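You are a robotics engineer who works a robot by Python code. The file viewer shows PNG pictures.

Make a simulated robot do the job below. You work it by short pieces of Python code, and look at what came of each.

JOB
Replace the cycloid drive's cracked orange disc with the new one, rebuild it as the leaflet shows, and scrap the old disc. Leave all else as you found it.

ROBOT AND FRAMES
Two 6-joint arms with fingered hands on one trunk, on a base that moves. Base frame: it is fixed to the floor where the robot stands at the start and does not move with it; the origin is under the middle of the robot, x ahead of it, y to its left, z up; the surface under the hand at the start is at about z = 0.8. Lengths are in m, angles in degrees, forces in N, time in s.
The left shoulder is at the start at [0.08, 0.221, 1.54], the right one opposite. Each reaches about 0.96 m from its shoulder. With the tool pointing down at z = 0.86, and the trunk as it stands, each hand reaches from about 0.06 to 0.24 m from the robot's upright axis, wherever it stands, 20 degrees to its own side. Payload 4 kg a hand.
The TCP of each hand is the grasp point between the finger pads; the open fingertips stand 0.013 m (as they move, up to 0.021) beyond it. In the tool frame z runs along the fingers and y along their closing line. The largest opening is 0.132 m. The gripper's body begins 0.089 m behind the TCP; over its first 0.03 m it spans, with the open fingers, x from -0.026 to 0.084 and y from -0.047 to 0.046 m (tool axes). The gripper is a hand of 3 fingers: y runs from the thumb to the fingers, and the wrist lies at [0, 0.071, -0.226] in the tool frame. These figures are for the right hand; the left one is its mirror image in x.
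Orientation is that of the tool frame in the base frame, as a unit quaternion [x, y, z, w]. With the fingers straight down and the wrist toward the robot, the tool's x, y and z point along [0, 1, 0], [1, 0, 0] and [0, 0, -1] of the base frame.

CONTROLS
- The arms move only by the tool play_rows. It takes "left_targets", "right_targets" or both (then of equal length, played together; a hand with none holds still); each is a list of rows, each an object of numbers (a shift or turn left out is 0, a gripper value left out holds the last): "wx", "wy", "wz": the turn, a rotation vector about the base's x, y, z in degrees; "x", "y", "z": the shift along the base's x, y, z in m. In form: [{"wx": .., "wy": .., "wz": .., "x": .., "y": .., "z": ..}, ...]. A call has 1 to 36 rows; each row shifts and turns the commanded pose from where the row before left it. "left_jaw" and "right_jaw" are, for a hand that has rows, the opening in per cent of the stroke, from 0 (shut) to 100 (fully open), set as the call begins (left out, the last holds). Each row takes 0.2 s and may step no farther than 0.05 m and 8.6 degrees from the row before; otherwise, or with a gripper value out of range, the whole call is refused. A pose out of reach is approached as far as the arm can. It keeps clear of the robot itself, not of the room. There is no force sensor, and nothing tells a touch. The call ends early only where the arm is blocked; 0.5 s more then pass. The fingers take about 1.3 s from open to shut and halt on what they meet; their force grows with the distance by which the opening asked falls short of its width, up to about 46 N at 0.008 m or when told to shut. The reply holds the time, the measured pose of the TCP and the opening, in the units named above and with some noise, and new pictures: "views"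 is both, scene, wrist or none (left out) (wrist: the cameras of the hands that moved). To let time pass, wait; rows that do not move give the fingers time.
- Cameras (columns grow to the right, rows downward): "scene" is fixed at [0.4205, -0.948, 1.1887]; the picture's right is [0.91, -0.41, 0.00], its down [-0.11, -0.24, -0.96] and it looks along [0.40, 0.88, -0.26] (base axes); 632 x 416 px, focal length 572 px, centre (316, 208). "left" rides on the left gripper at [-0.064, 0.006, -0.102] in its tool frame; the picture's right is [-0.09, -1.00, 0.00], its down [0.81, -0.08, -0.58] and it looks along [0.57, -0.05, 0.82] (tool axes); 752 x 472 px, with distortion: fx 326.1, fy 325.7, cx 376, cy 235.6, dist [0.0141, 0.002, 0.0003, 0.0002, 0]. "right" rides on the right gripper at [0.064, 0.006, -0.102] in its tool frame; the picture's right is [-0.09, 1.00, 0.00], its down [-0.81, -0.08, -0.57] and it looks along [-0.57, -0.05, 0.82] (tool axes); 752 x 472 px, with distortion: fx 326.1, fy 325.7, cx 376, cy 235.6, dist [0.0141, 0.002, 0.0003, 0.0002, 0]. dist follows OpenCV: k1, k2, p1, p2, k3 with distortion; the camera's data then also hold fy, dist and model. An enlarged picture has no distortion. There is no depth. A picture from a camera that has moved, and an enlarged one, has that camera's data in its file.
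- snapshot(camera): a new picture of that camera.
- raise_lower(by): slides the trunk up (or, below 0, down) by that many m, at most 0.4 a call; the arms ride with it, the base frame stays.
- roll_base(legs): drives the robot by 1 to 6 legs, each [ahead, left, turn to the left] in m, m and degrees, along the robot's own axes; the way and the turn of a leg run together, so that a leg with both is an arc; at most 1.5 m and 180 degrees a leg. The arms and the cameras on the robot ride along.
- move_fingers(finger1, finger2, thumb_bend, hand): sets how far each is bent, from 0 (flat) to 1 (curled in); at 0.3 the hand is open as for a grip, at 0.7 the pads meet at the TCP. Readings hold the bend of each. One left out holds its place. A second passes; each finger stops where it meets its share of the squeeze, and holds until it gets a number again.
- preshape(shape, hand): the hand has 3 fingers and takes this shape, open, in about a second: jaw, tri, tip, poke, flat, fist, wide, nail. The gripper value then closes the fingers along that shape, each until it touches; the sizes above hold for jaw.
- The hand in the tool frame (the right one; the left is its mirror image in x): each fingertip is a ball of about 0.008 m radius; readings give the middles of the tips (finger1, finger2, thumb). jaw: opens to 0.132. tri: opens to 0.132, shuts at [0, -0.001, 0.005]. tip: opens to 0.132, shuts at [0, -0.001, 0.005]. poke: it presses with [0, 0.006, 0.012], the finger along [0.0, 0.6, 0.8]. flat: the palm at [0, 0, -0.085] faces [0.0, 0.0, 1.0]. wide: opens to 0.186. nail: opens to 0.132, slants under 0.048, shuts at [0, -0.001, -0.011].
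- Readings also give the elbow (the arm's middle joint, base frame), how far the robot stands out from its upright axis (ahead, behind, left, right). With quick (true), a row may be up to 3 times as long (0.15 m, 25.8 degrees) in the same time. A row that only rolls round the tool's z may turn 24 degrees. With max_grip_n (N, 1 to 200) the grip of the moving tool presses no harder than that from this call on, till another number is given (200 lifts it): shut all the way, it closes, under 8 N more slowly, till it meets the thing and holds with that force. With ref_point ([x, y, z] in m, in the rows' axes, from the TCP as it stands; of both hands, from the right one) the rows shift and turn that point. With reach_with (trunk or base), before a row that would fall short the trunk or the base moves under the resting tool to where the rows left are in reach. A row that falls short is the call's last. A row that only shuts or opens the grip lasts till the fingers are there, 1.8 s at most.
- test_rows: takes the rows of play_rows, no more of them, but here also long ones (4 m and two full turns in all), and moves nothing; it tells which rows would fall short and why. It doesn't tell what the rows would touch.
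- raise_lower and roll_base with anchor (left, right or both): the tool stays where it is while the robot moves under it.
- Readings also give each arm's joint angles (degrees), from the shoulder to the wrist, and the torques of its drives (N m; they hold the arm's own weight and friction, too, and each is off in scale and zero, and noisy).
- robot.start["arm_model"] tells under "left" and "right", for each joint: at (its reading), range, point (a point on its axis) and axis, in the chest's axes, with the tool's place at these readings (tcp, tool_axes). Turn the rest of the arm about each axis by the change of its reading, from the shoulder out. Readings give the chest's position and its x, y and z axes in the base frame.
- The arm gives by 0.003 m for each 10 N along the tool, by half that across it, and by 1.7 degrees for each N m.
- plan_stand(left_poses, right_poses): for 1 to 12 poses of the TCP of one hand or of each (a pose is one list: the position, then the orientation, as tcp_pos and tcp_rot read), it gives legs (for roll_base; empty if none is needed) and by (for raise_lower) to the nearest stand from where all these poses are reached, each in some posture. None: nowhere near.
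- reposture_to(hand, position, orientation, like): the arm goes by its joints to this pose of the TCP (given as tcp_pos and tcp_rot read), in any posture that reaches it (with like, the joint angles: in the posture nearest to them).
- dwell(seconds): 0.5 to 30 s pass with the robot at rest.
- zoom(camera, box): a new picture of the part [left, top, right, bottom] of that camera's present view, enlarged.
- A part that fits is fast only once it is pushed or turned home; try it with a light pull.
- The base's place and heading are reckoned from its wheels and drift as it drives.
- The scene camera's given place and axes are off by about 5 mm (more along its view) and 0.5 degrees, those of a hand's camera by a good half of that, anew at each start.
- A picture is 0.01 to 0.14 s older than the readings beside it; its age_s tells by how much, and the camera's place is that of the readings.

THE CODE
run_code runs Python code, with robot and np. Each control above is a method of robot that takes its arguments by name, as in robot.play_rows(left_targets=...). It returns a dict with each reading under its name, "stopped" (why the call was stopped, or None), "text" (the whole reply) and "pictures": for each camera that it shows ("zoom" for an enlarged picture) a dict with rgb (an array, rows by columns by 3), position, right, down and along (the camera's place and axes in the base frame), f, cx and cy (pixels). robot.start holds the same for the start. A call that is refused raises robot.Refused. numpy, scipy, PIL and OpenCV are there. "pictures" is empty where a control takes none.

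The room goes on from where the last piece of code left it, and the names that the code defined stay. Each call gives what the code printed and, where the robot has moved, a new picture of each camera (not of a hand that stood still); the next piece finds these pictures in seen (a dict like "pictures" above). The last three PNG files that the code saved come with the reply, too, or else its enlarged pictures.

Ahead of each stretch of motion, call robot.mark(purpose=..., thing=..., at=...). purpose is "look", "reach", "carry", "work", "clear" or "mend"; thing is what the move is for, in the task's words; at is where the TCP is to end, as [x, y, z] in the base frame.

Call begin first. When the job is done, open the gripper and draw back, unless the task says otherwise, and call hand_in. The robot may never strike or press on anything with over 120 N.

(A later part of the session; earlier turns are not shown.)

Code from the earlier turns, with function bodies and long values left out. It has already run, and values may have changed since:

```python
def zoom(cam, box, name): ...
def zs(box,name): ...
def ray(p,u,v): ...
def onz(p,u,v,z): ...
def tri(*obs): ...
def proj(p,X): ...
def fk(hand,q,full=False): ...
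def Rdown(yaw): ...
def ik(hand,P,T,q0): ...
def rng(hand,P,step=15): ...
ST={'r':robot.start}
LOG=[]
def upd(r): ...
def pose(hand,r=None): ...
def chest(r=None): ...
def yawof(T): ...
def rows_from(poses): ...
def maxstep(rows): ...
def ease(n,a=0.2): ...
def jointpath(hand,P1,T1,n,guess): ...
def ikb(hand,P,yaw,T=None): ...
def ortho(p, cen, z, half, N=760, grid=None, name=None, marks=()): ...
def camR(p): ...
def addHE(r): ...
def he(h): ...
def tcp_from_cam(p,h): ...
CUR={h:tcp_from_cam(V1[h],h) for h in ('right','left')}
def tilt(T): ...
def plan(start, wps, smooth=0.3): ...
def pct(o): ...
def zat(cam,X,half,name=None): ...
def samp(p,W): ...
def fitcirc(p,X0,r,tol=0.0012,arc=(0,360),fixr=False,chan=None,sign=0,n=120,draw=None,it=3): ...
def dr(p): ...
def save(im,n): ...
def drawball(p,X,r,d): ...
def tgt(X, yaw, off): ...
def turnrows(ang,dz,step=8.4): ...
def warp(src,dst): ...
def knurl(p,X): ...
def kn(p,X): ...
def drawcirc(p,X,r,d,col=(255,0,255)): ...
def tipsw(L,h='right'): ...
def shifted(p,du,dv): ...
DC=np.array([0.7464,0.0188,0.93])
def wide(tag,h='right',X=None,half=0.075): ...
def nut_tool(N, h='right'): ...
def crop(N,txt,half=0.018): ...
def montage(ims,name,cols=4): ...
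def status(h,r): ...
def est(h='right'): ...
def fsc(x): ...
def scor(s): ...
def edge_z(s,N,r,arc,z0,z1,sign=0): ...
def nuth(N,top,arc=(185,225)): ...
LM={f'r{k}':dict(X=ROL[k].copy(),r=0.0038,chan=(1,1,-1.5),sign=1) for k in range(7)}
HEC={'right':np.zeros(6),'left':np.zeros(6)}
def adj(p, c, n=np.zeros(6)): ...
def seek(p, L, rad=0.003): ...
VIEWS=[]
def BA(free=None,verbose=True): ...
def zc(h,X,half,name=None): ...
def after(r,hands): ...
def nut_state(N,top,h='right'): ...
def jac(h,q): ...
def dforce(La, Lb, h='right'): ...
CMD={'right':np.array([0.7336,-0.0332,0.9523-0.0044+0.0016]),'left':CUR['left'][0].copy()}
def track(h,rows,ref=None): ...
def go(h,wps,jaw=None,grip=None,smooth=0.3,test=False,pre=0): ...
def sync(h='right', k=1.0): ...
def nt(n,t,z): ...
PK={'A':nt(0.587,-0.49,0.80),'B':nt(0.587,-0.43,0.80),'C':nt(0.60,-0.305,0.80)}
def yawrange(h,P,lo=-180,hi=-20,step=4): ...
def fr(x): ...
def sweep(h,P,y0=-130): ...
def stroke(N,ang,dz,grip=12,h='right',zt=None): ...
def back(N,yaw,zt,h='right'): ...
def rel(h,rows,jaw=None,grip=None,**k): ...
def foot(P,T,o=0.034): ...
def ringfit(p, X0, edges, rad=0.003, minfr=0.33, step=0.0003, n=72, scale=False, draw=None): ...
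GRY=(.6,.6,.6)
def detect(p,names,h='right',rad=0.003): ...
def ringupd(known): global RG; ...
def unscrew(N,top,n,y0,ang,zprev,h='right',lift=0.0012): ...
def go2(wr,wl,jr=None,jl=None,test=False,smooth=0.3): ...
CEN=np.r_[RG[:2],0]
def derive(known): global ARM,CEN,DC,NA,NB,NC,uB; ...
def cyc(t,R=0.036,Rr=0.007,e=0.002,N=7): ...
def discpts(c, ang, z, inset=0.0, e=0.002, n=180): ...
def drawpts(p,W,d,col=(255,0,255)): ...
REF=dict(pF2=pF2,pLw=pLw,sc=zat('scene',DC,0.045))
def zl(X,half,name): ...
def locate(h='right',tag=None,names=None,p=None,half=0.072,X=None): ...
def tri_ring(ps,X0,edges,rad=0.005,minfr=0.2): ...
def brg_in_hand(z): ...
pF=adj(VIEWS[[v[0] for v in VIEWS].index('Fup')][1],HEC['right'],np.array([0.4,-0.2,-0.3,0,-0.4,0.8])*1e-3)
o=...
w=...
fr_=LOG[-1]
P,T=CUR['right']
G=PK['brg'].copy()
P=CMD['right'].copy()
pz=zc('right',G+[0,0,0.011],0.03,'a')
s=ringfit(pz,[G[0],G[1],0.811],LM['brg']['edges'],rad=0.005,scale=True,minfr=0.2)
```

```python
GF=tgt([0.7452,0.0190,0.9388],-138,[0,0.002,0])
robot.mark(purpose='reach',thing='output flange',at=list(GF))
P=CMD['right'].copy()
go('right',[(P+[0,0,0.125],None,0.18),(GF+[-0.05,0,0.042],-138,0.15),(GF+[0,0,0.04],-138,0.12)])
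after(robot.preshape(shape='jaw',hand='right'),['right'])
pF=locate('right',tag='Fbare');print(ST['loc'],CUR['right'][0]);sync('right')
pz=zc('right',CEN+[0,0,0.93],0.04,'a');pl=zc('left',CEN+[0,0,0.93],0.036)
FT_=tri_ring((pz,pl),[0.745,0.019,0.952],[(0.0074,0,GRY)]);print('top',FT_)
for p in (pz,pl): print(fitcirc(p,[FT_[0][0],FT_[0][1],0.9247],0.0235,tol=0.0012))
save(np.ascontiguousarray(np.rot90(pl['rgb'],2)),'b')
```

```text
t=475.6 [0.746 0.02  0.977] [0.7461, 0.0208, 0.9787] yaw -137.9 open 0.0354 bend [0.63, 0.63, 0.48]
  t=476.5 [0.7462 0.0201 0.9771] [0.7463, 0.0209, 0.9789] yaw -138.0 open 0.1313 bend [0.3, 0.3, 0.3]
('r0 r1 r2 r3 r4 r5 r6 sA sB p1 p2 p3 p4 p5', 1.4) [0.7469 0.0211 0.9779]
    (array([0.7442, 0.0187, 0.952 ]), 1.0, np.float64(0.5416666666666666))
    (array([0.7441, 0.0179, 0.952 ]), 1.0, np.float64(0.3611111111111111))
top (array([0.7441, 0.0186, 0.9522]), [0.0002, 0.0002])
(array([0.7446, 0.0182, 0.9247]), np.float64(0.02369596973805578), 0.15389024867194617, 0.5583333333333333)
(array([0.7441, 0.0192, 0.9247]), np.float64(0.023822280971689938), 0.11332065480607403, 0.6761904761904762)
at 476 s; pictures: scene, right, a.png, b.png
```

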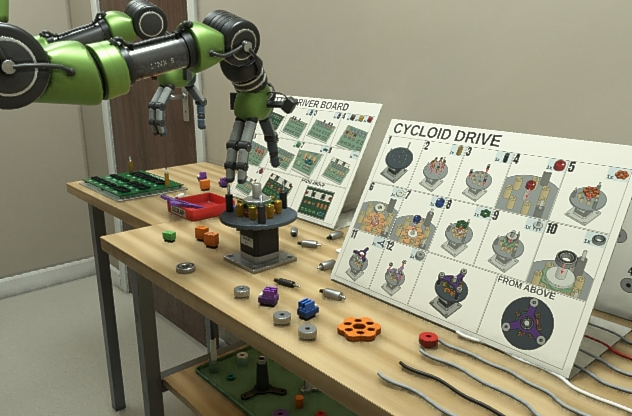

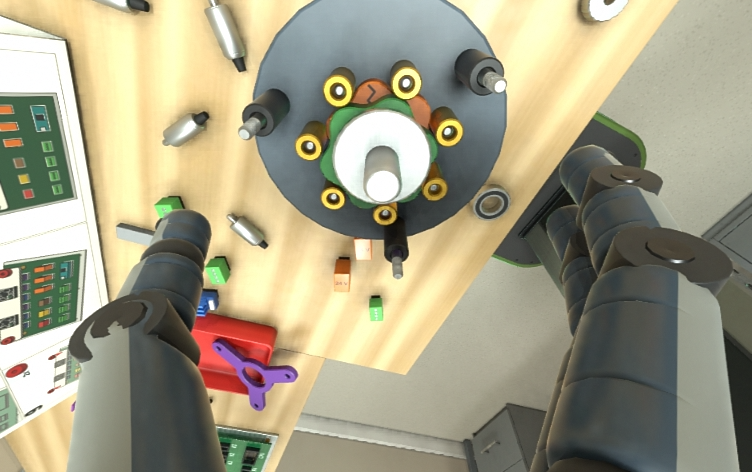

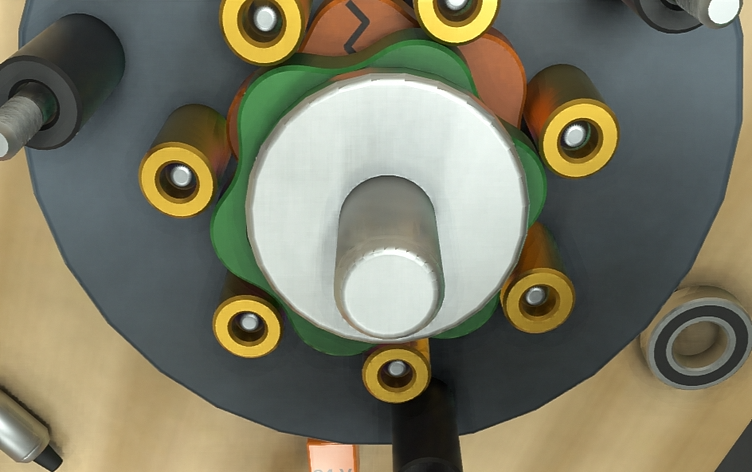

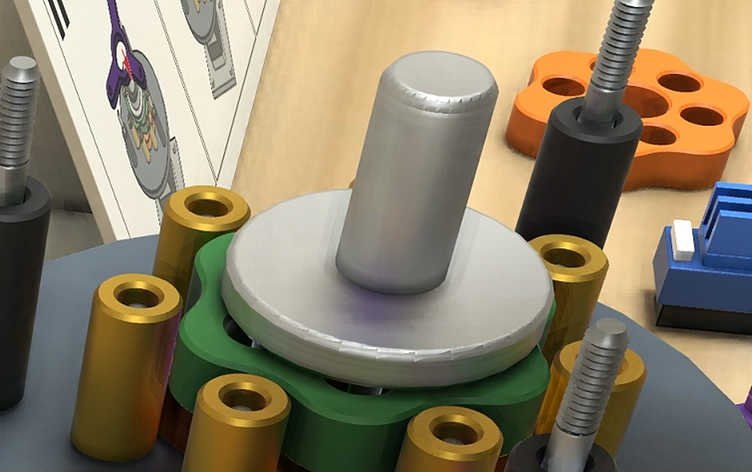

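```python
GF=tgt([0.7442,0.0186,0.9390],-138,[0,0.002,0])
go('right',[(GF+[0,0,0.028],-138,0.014),(GF+[0,0,0.008],-138,0.05),(GF,-138,0.02)],jaw=0.02)
locate('right');print(ST['loc'],CUR['right'][0],GF,ST['r']['right_fingertips']);sync('right',0.9);fr_=LOG[-1]
d=GF-CMD['right']
rel('right',[dict(x=d[0],y=d[1],z=d[2]),{},{},{}],jaw=0.005,grip=7)
locate('right');print(ST['loc'],CUR['right'][0],ST['r']['right_fingertips'],dforce(LOG[-1],fr_))
zc('right',CEN+[0,0,0.935],0.03,'a');zat('scene',DC+[0,0,0.005],0.03,'b');zl(DC+[0,0,0.005],0.03,'c');
```

```text
t=481.1 [0.7454 0.0191 0.9397] [0.7452, 0.0188, 0.9414] yaw -138.0 open 0.0203 bend [0.64, 0.64, 0.64]
('r0 r1 r3 r5 r6 sA sB p0 p1 p5 p6', 1.7) [0.7452 0.0195 0.9402] [0.7457 0.0199 0.939 ] [[0.0118, 0.018, 0.0048], [-0.0121, 0.0173, 0.005], [-0.0001, -0.0194, 0.0049]]
  t=482.4 [0.7455 0.0209 0.9385] [0.7463, 0.0207, 0.9386] yaw -137.9 open 0.0088 bend [0.7, 0.7, 0.68]
('r0 r1 r3 r5 r6 sA sB p0 p1 p5 p6', 1.4) [0.7457 0.02   0.9388] [[0.0114, 0.0087, 0.0037], [-0.0126, 0.0098, 0.0034], [0.0001, -0.0086, 0.0021]] [ 0.8405  1.7508 -0.6333]
at 482 s; pictures: scene, right, a.png, b.png, c.png
```

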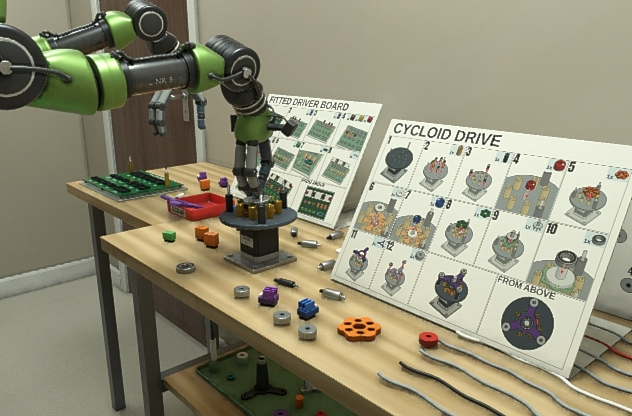

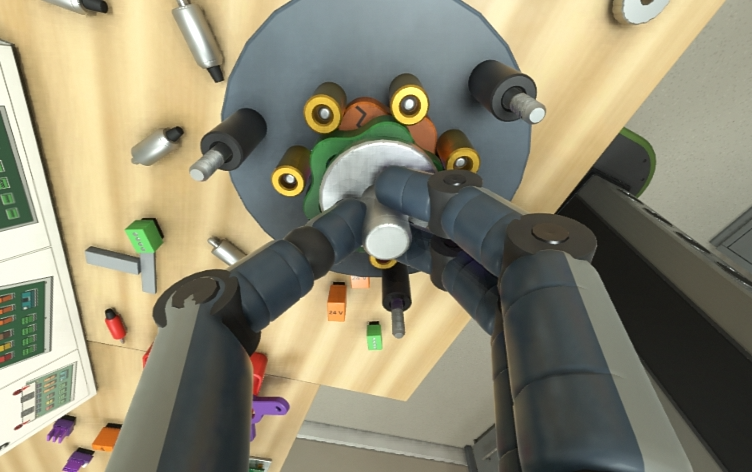

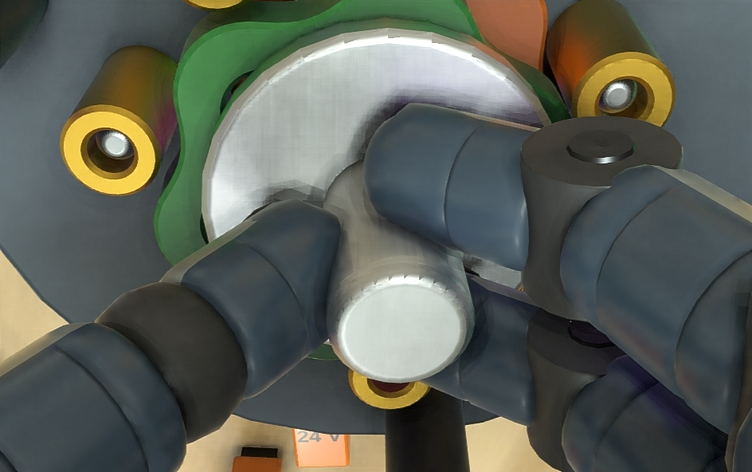

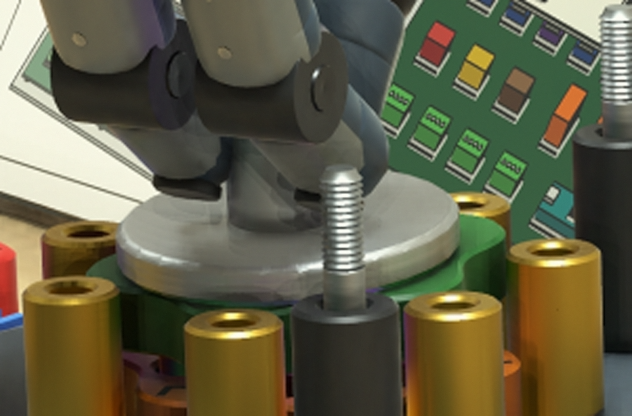

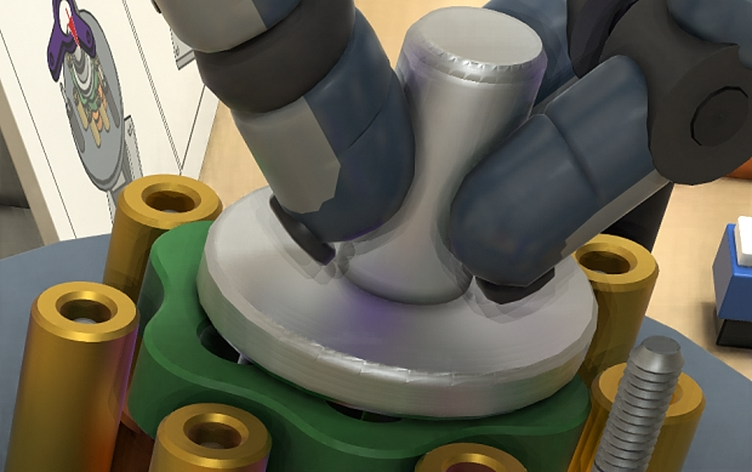

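```python
robot.mark(purpose='carry',thing='output flange',at=list(nt(0.587,-0.235,0.845)))
P=CMD['right'].copy()
go('right',[(P+[0,0,0.008],None,0.025)])
locate('right');print(ST['loc'],CUR['right'][0],ST['r']['right_fingertips'],dforce(LOG[-1],fr_))
zc('right',CEN+[0,0,0.94],0.03,'a');zat('scene',DC+[0,0,0.005],0.036,'b');zl(DC+[0,0,0.005],0.036,'c');
```

```text
t=483.8 [0.7445 0.0193 0.9451] [0.7464, 0.019, 0.9464] yaw -137.9 open 0.0063 bend [0.71, 0.71, 0.69]
('r0 r1 r5 r6 sA sB p0 p1 p5', 1.5) [0.7455 0.0198 0.9461] [[0.0113, 0.0067, 0.0017], [-0.0121, 0.007, 0.004], [-0.0001, -0.0065, 0.0024]] [0.3205 0.0679 0.7915]
at 484 s; pictures: scene, right, a.png, b.png, c.png
```

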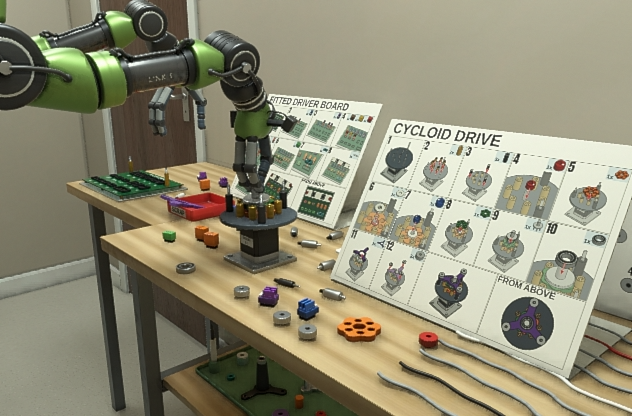

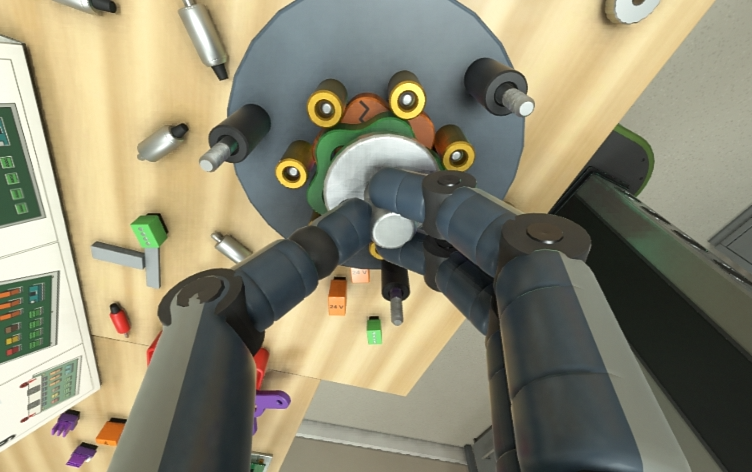

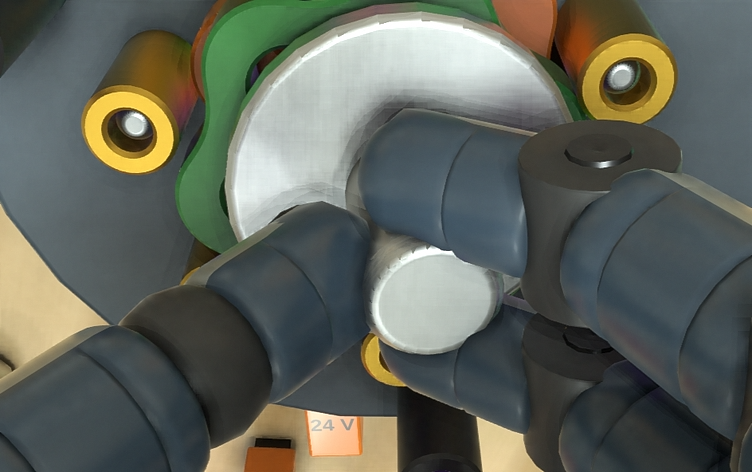

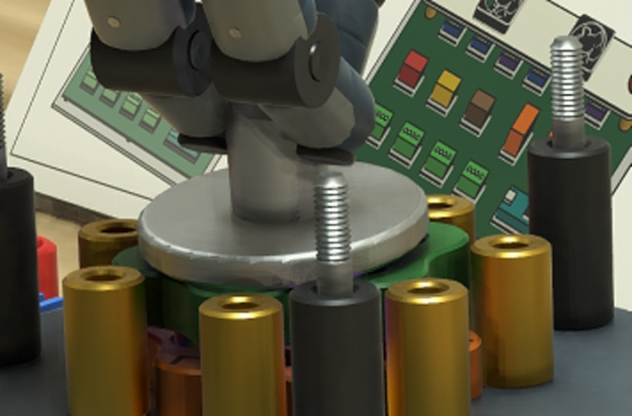

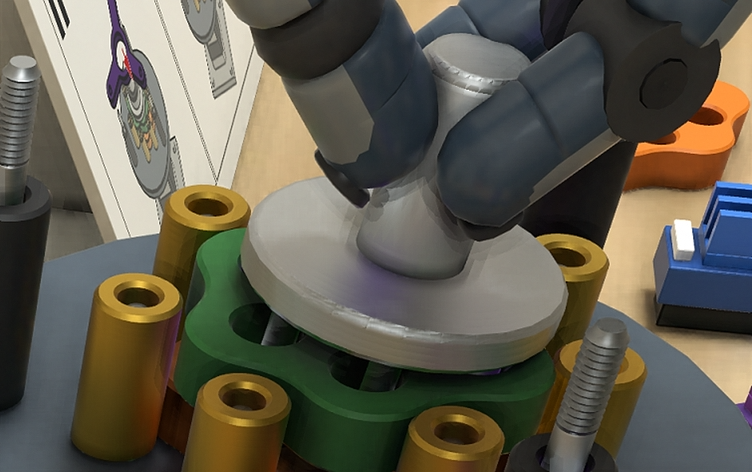

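```python
robot.mark(purpose='mend',thing='output flange (grip anew, more lightly)',at=list(GF))
P=CMD['right'].copy()
go('right',[(P-[0,0,0.003],None,0.02)])
go('right',[(P-[0,0,0.008],None,0.02)],jaw=0.02,pre=2)
locate('right');print(ST['loc'],CUR['right'][0]);sync('right',0.8);fr_=LOG[-1]
pz=zc('right',CEN+[0,0,0.94],0.035);pl=zc('left',CEN+[0,0,0.935],0.036)
FT_=tri_ring((pz,pl),[0.743,0.018,0.952],[(0.0074,0,GRY)]);print('top',FT_)
for p in (pz,pl): print(fitcirc(p,[FT_[0][0],FT_[0][1],0.9247],0.0237,tol=0.002))
save(np.ascontiguousarray(np.rot90(pl['rgb'],2)),'b');save(pz['rgb'],'a')
```

```text
t=485.1 [0.7462 0.0202 0.9448] [0.7463, 0.0194, 0.9447] yaw -138.0 open 0.0039 bend [0.7, 0.71, 0.69]
  t=487.1 [0.7449 0.0199 0.9394] [0.7475, 0.0188, 0.9393] yaw -138.0 open 0.0197 bend [0.64, 0.64, 0.64]
('r0 r1 r3 r5 r6 sA sB p0 p1 p5', 1.6) [0.746  0.0193 0.9393]
    (array([0.7432, 0.0182, 0.952 ]), 1.0, np.float64(0.5416666666666666))
    (array([0.7438, 0.0167, 0.952 ]), 1.0, np.float64(0.625))
top (array([0.7434, 0.0179, 0.9525]), [0.0, 0.0])
(array([0.7439, 0.0175, 0.9247]), np.float64(0.024700231066879047), 0.05466800366373849, 0.8181818181818182)
(array([0.7432, 0.018 , 0.9247]), np.float64(0.024114993717445594), 0.2530063467683814, 0.4631578947368421)
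at 487 s; pictures: scene, right, b.png, a.png
```

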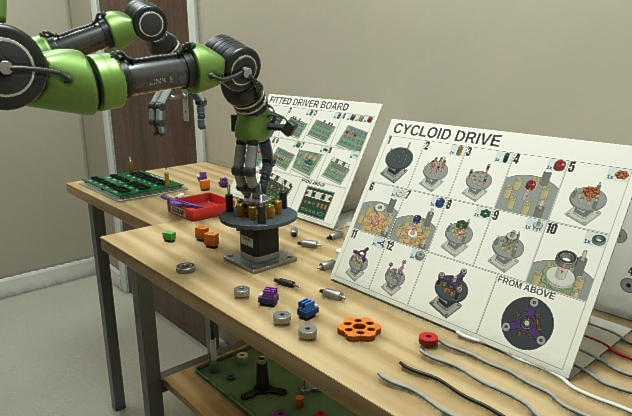

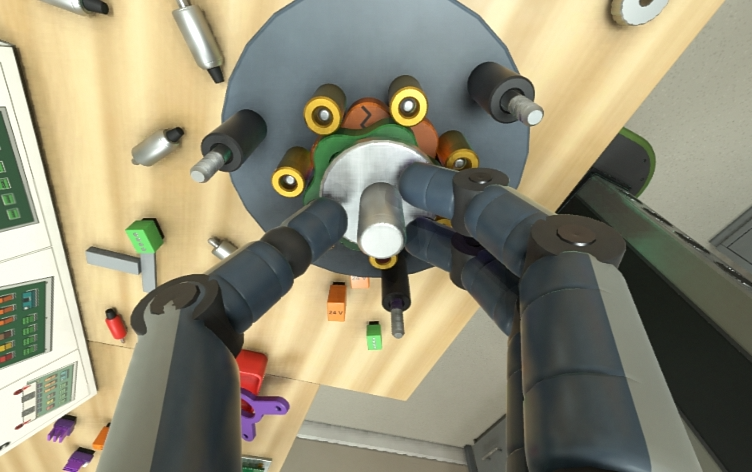

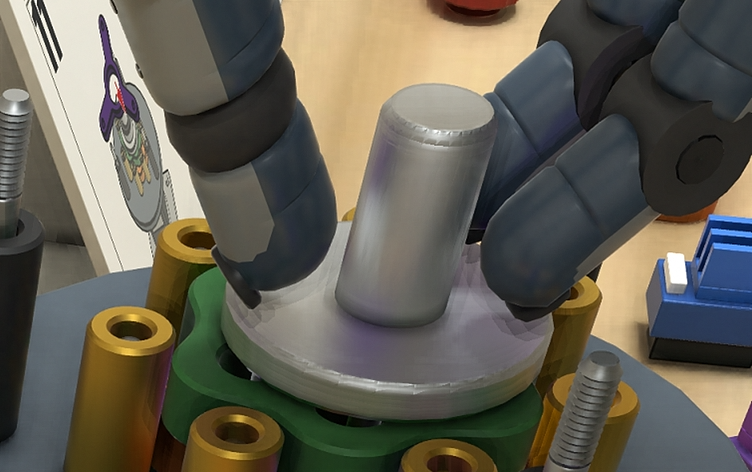

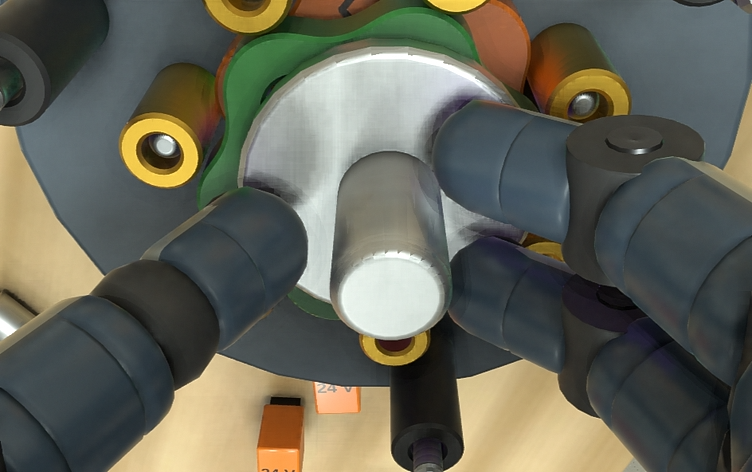

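```python
GF=tgt([0.7434,0.0179,0.9390],-138,[0,0.0032,0]);d=GF-CMD['right']
rel('right',[dict(x=d[0],y=d[1],z=d[2]),{},{},{},{}],jaw=0.004,grip=2.5)
locate('right');print(ST['loc'],CUR['right'][0],GF,ST['r']['right_fingertips'],dforce(LOG[-1],fr_))
zc('right',CEN+[0,0,0.935],0.03,'a');zl(DC+[0,0,0.005],0.03,'c');
```

```text
t=488.7 [0.7451 0.0202 0.939 ] [0.7477, 0.0191, 0.9388] yaw -138.0 open 0.0068 bend [0.69, 0.68, 0.68]
('r0 r1 r3 r5 r6 sA sB p0 p1 p5', 1.7) [0.7461 0.0196 0.9386] [0.7458 0.02   0.939 ] [[0.0119, 0.0093, 0.005], [-0.0117, 0.0107, 0.0046], [0.0002, -0.0114, 0.0034]] [-2.0116 -2.2081  0.3442]
at 490 s; pictures: scene, right, a.png, c.png
```

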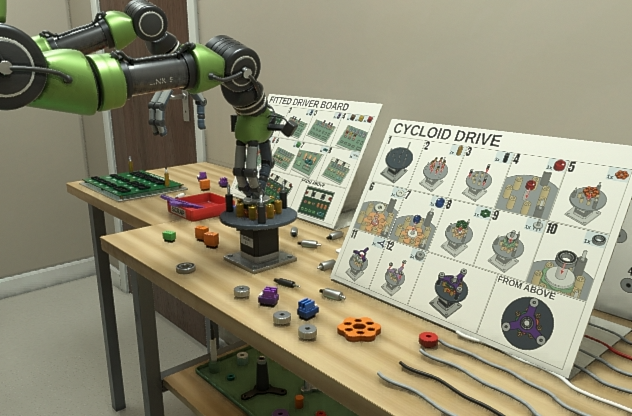

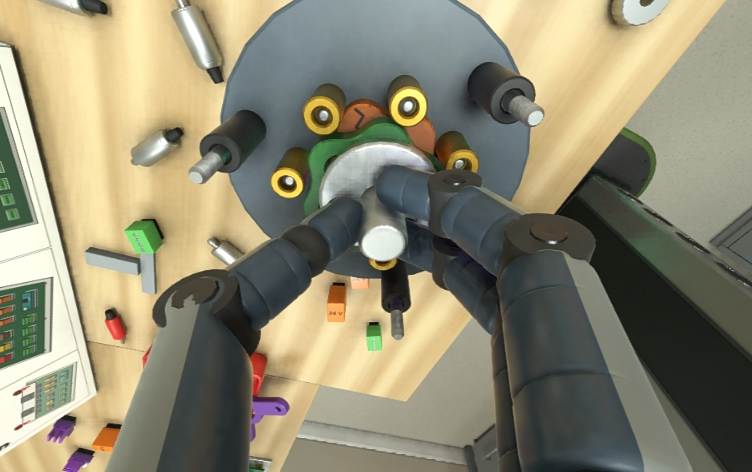

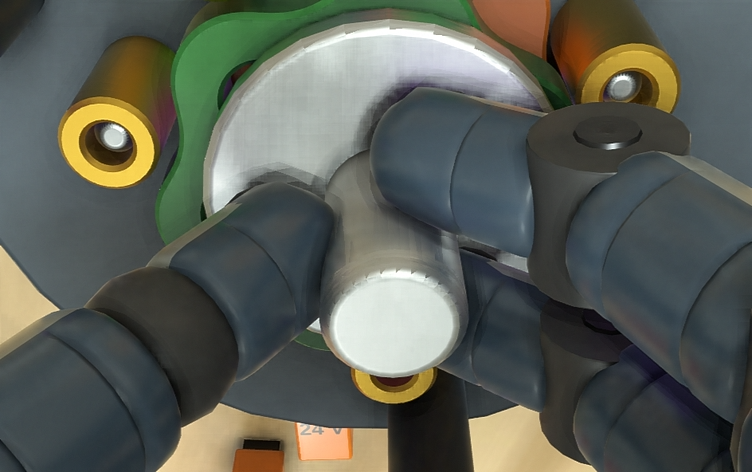

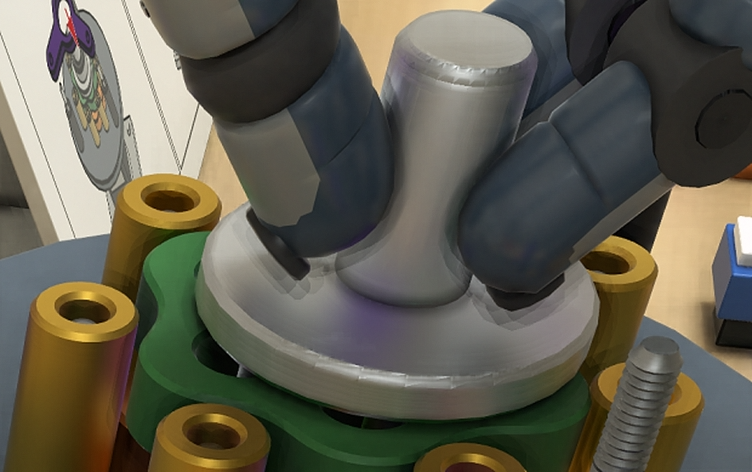

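```python
robot.mark(purpose='carry',thing='output flange',at=list(nt(0.587,-0.235,0.845)))
P=CMD['right'].copy()
go('right',[(P+[0,0,0.008],None,0.025)])
locate('right');print(ST['loc'],CUR['right'][0],ST['r']['right_fingertips'],dforce(LOG[-1],fr_))
zc('right',CEN+[0,0,0.94],0.03,'a');zat('scene',DC+[0,0,0.005],0.036,'b');zl(DC+[0,0,0.005],0.036,'c');
```

```text
t=491.1 [0.7467 0.0208 0.9465] [0.7467, 0.019, 0.9466] yaw -137.9 open 0.0023 bend [0.7, 0.69, 0.69]
('r0 r1 r5 r6 sA sB p0 p1 p5 p6', 1.5) [0.7458 0.0202 0.9463] [[0.0114, 0.0083, 0.0047], [-0.0124, 0.0091, 0.0048], [-0.0004, -0.01, 0.0041]] [-2.6888 -3.1321  2.5999]
at 491 s; pictures: scene, right, a.png, b.png, c.png
```

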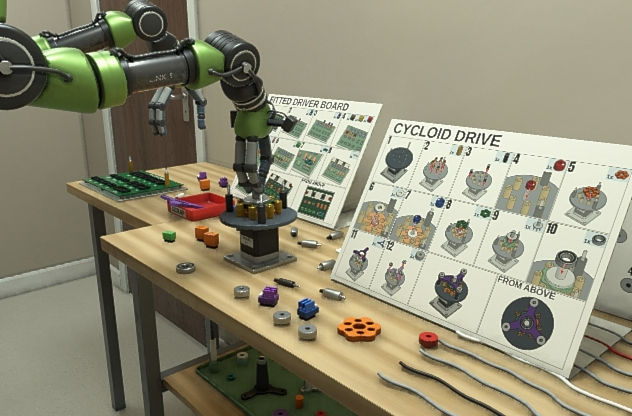

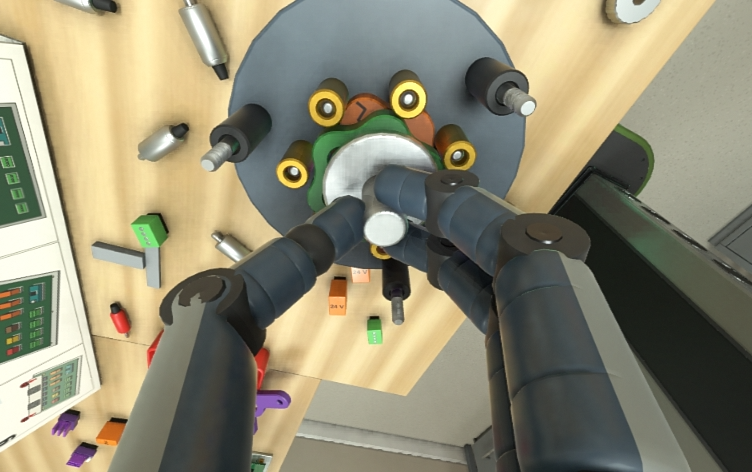

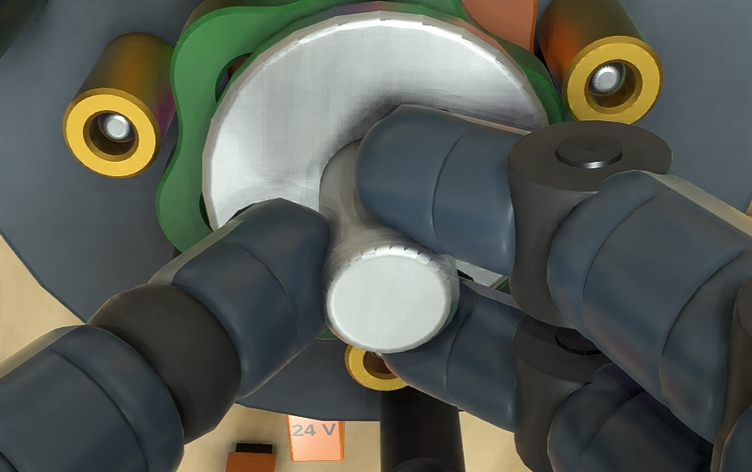

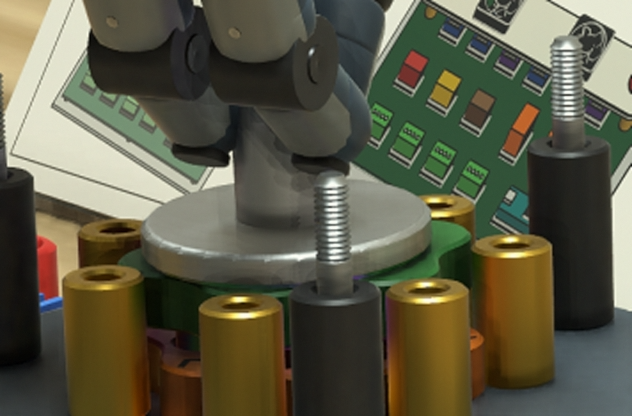

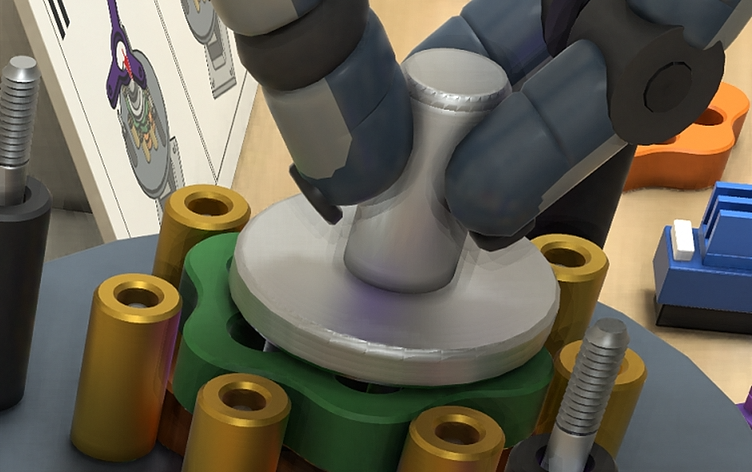

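```python
robot.mark(purpose='mend',thing='output flange (take it by its rim with the nails)',at=[0.745,0.019,0.963])
P=CMD['right'].copy()
go('right',[(P+[0,0,0.016],None,0.04)],jaw=0.024,pre=2)
after(robot.preshape(shape='nail',hand='right'),['right'])
locate('right');print(ST['loc'],CUR['right'][0]);sync('right',0.8)
pz=zc('right',CEN+[0,0,0.93],0.04);pl=zc('left',CEN+[0,0,0.93],0.036)
FT_=tri_ring((pz,pl),[0.743,0.018,0.952],[(0.0074,0,GRY)]);print('top',FT_)
for p in (pz,pl): print(fitcirc(p,[FT_[0][0],FT_[0][1],0.9247],0.0237,tol=0.002))
save(np.ascontiguousarray(np.rot90(pl['rgb'],2)),'b');save(pz['rgb'],'a')
```

```text
t=493.5 [0.7449 0.0202 0.9639] [0.7452, 0.0193, 0.9641] yaw -138.0 open 0.0241 bend [0.63, 0.63, 0.62]
  t=494.4 [0.7447 0.0202 0.9639] [0.745, 0.0192, 0.9641] yaw -138.0 open 0.1317 bend [0.31, 0.31, 0.3]
('r0 r1 r2 r3 r4 r5 r6 sA sB p0 p1 p2 p4 p5 p6', 1.8) [0.7451 0.0198 0.9632]
    (array([0.7435, 0.0186, 0.952 ]), 1.0, np.float64(0.6111111111111112))
    (array([0.7439, 0.0171, 0.952 ]), 1.0, np.float64(0.6388888888888888))
top (array([0.7436, 0.0183, 0.9525]), [0.0, 0.0])
(array([0.7446, 0.0182, 0.9247]), np.float64(0.0241907947127131), 0.14787477830205745, 0.5666666666666667)
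(array([0.7435, 0.0188, 0.9247]), np.float64(0.02380198710616337), 0.12060306936971521, 0.6509433962264151)
at 494 s; pictures: scene, right, b.png, a.png
```

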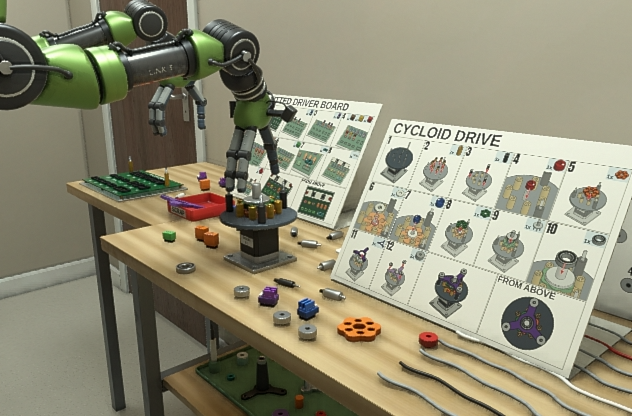

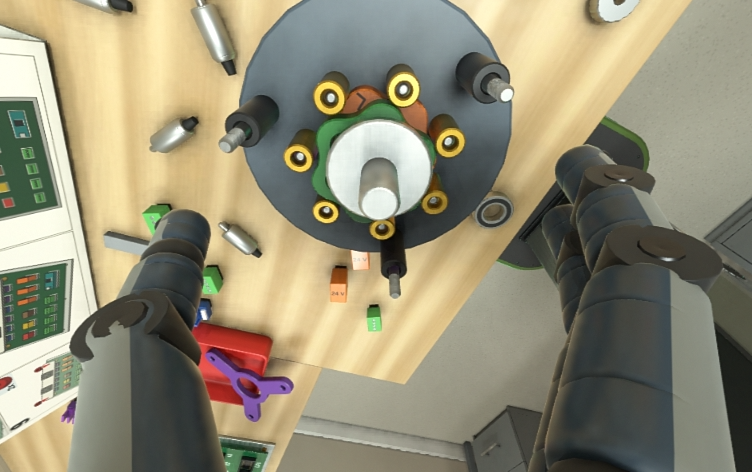

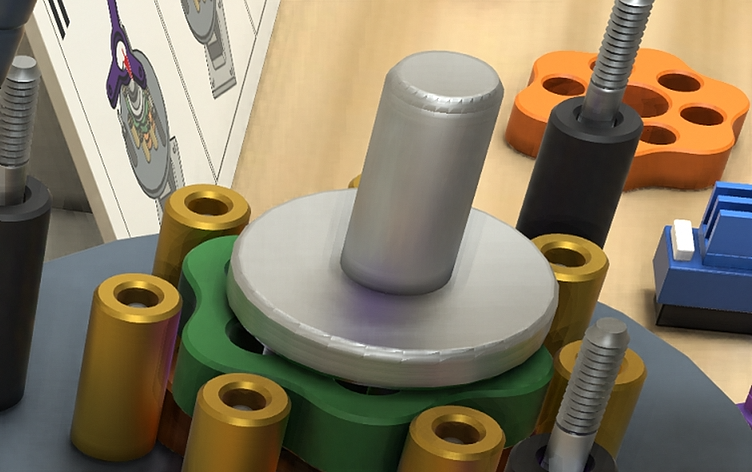

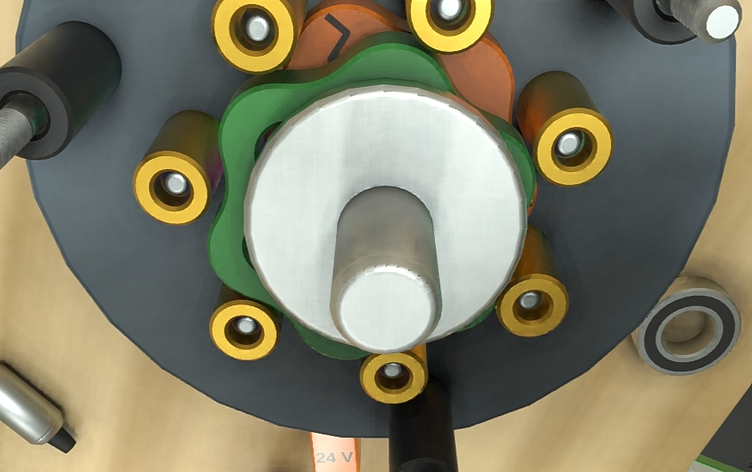

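```python
import inspect
q=locate('right');print(ST['loc'],CUR['right'][0],yawof(CUR['right'][1]))
pr=zc('right',np.r_[CEN[:2],0.92],0.06,'r1')
pl=zl(np.r_[CEN[:2],0.92],0.06,'l1')
ps=robot.snapshot(camera='scene')['pictures']['scene'];save(ps['rgb'],'s1')
```

```text
('r0 r1 r2 r3 r4 r5 r6 sA sB p0 p1 p2 p4 p5 p6', 1.9) [0.7451 0.0198 0.9632] -138.00388347271362
at 494 s; pictures: r1.png, l1.png, s1.png
```

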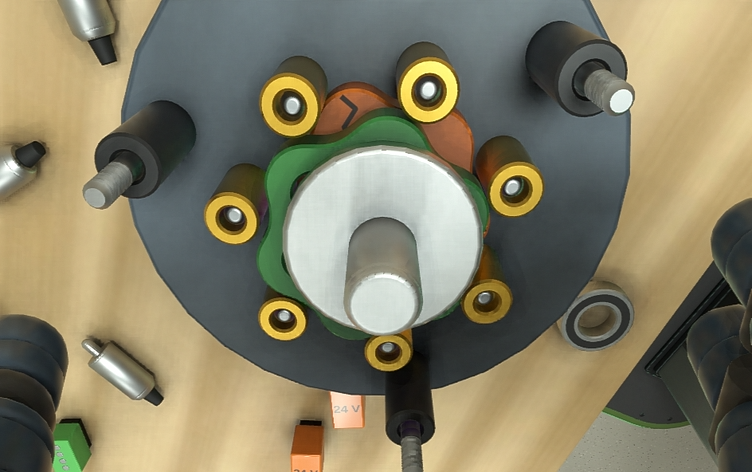

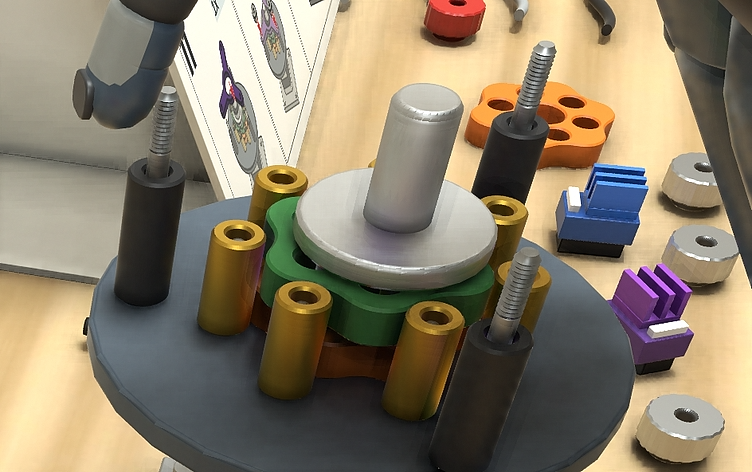

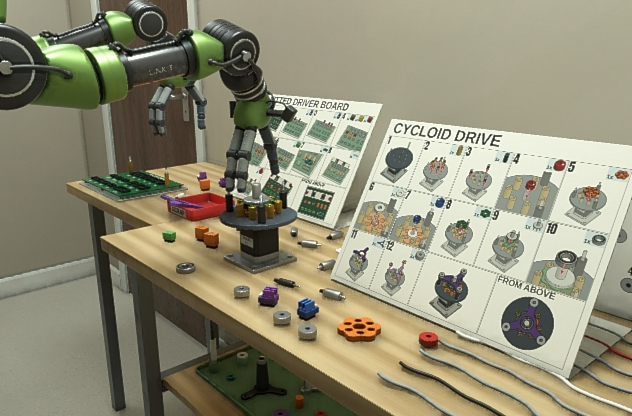

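```python
for k,v in REF.items():
    print(k,type(v), v['rgb'].shape if isinstance(v,dict) and 'rgb' in v else '')
save(REF['pF2']['rgb'],'ref1');save(np.ascontiguousarray(np.rot90(REF['pLw']['rgb'],2)),'ref2')
a=robot.zoom(camera='scene',box=[340,110,632,380])['pictures']['zoom'];save(a['rgb'],'ref3')
```

```text
pF2 <class 'dict'> (472, 752, 3)
pLw <class 'dict'> (472, 752, 3)
sc <class 'dict'> (416, 632, 3)
at 494 s; pictures: ref1.png, ref2.png, ref3.png
```

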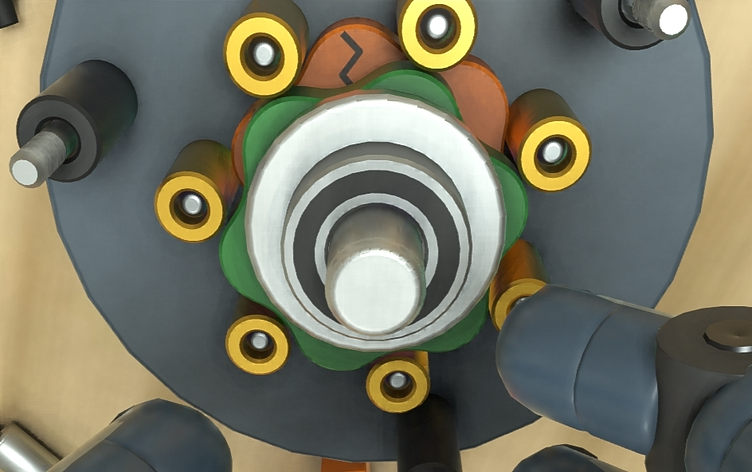

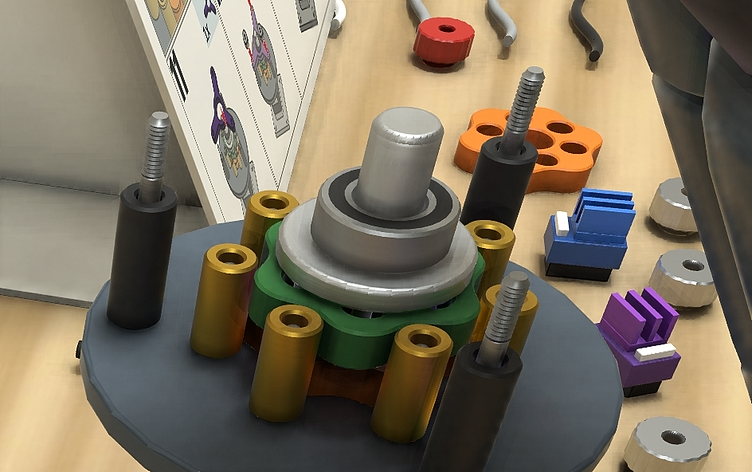

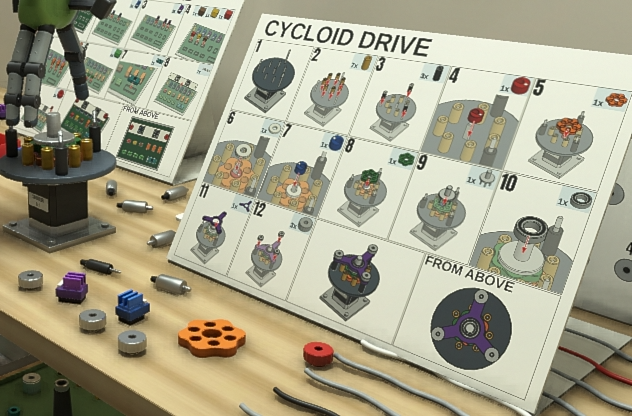

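```python
FL=np.array([0.7438,0.0184])
P=tgt(np.r_[FL,0.9185],-138,[0,-0.002,0]);print(P)
robot.mark(purpose='reach',thing='output flange',at=P.tolist())
sync('right')
r=go('right',[(np.r_[P[:2],0.958],-138,0.01)],jaw=0.047,grip=10,pre=3)
print(r['right_opening'],r['right_fingertips'])
r=go('right',[(np.r_[P[:2],0.9205],-138,0.04)])
print(r['right_opening'],r['right_fingertips'],r['right_tcp_pos'])
pl=zl(np.r_[CEN[:2],0.925],0.05,'l1')
pr=zc('right',np.r_[CEN[:2],0.92],0.05,'r1')
```

```text
[0.7423 0.0171 0.9185]
  t=497.7 [0.7434 0.018  0.9576] [0.7434, 0.0181, 0.9587] yaw -138.0 open 0.0466 bend [0.6, 0.59, 0.48]
0.0466 [[0.0119, 0.0306, -0.0099], [-0.0128, 0.0306, -0.0111], [0.0003, -0.0336, -0.0118]]
  t=499.5 [0.7428 0.0158 0.9176] [0.7438, 0.0157, 0.9204] yaw -137.9 open 0.0466 bend [0.6, 0.59, 0.48]
0.0466 [[0.0119, 0.0306, -0.0099], [-0.0128, 0.0306, -0.0111], [0.0003, -0.0336, -0.0118]] [0.7438, 0.0157, 0.9204]
at 500 s; pictures: scene, right, l1.png, r1.png
```

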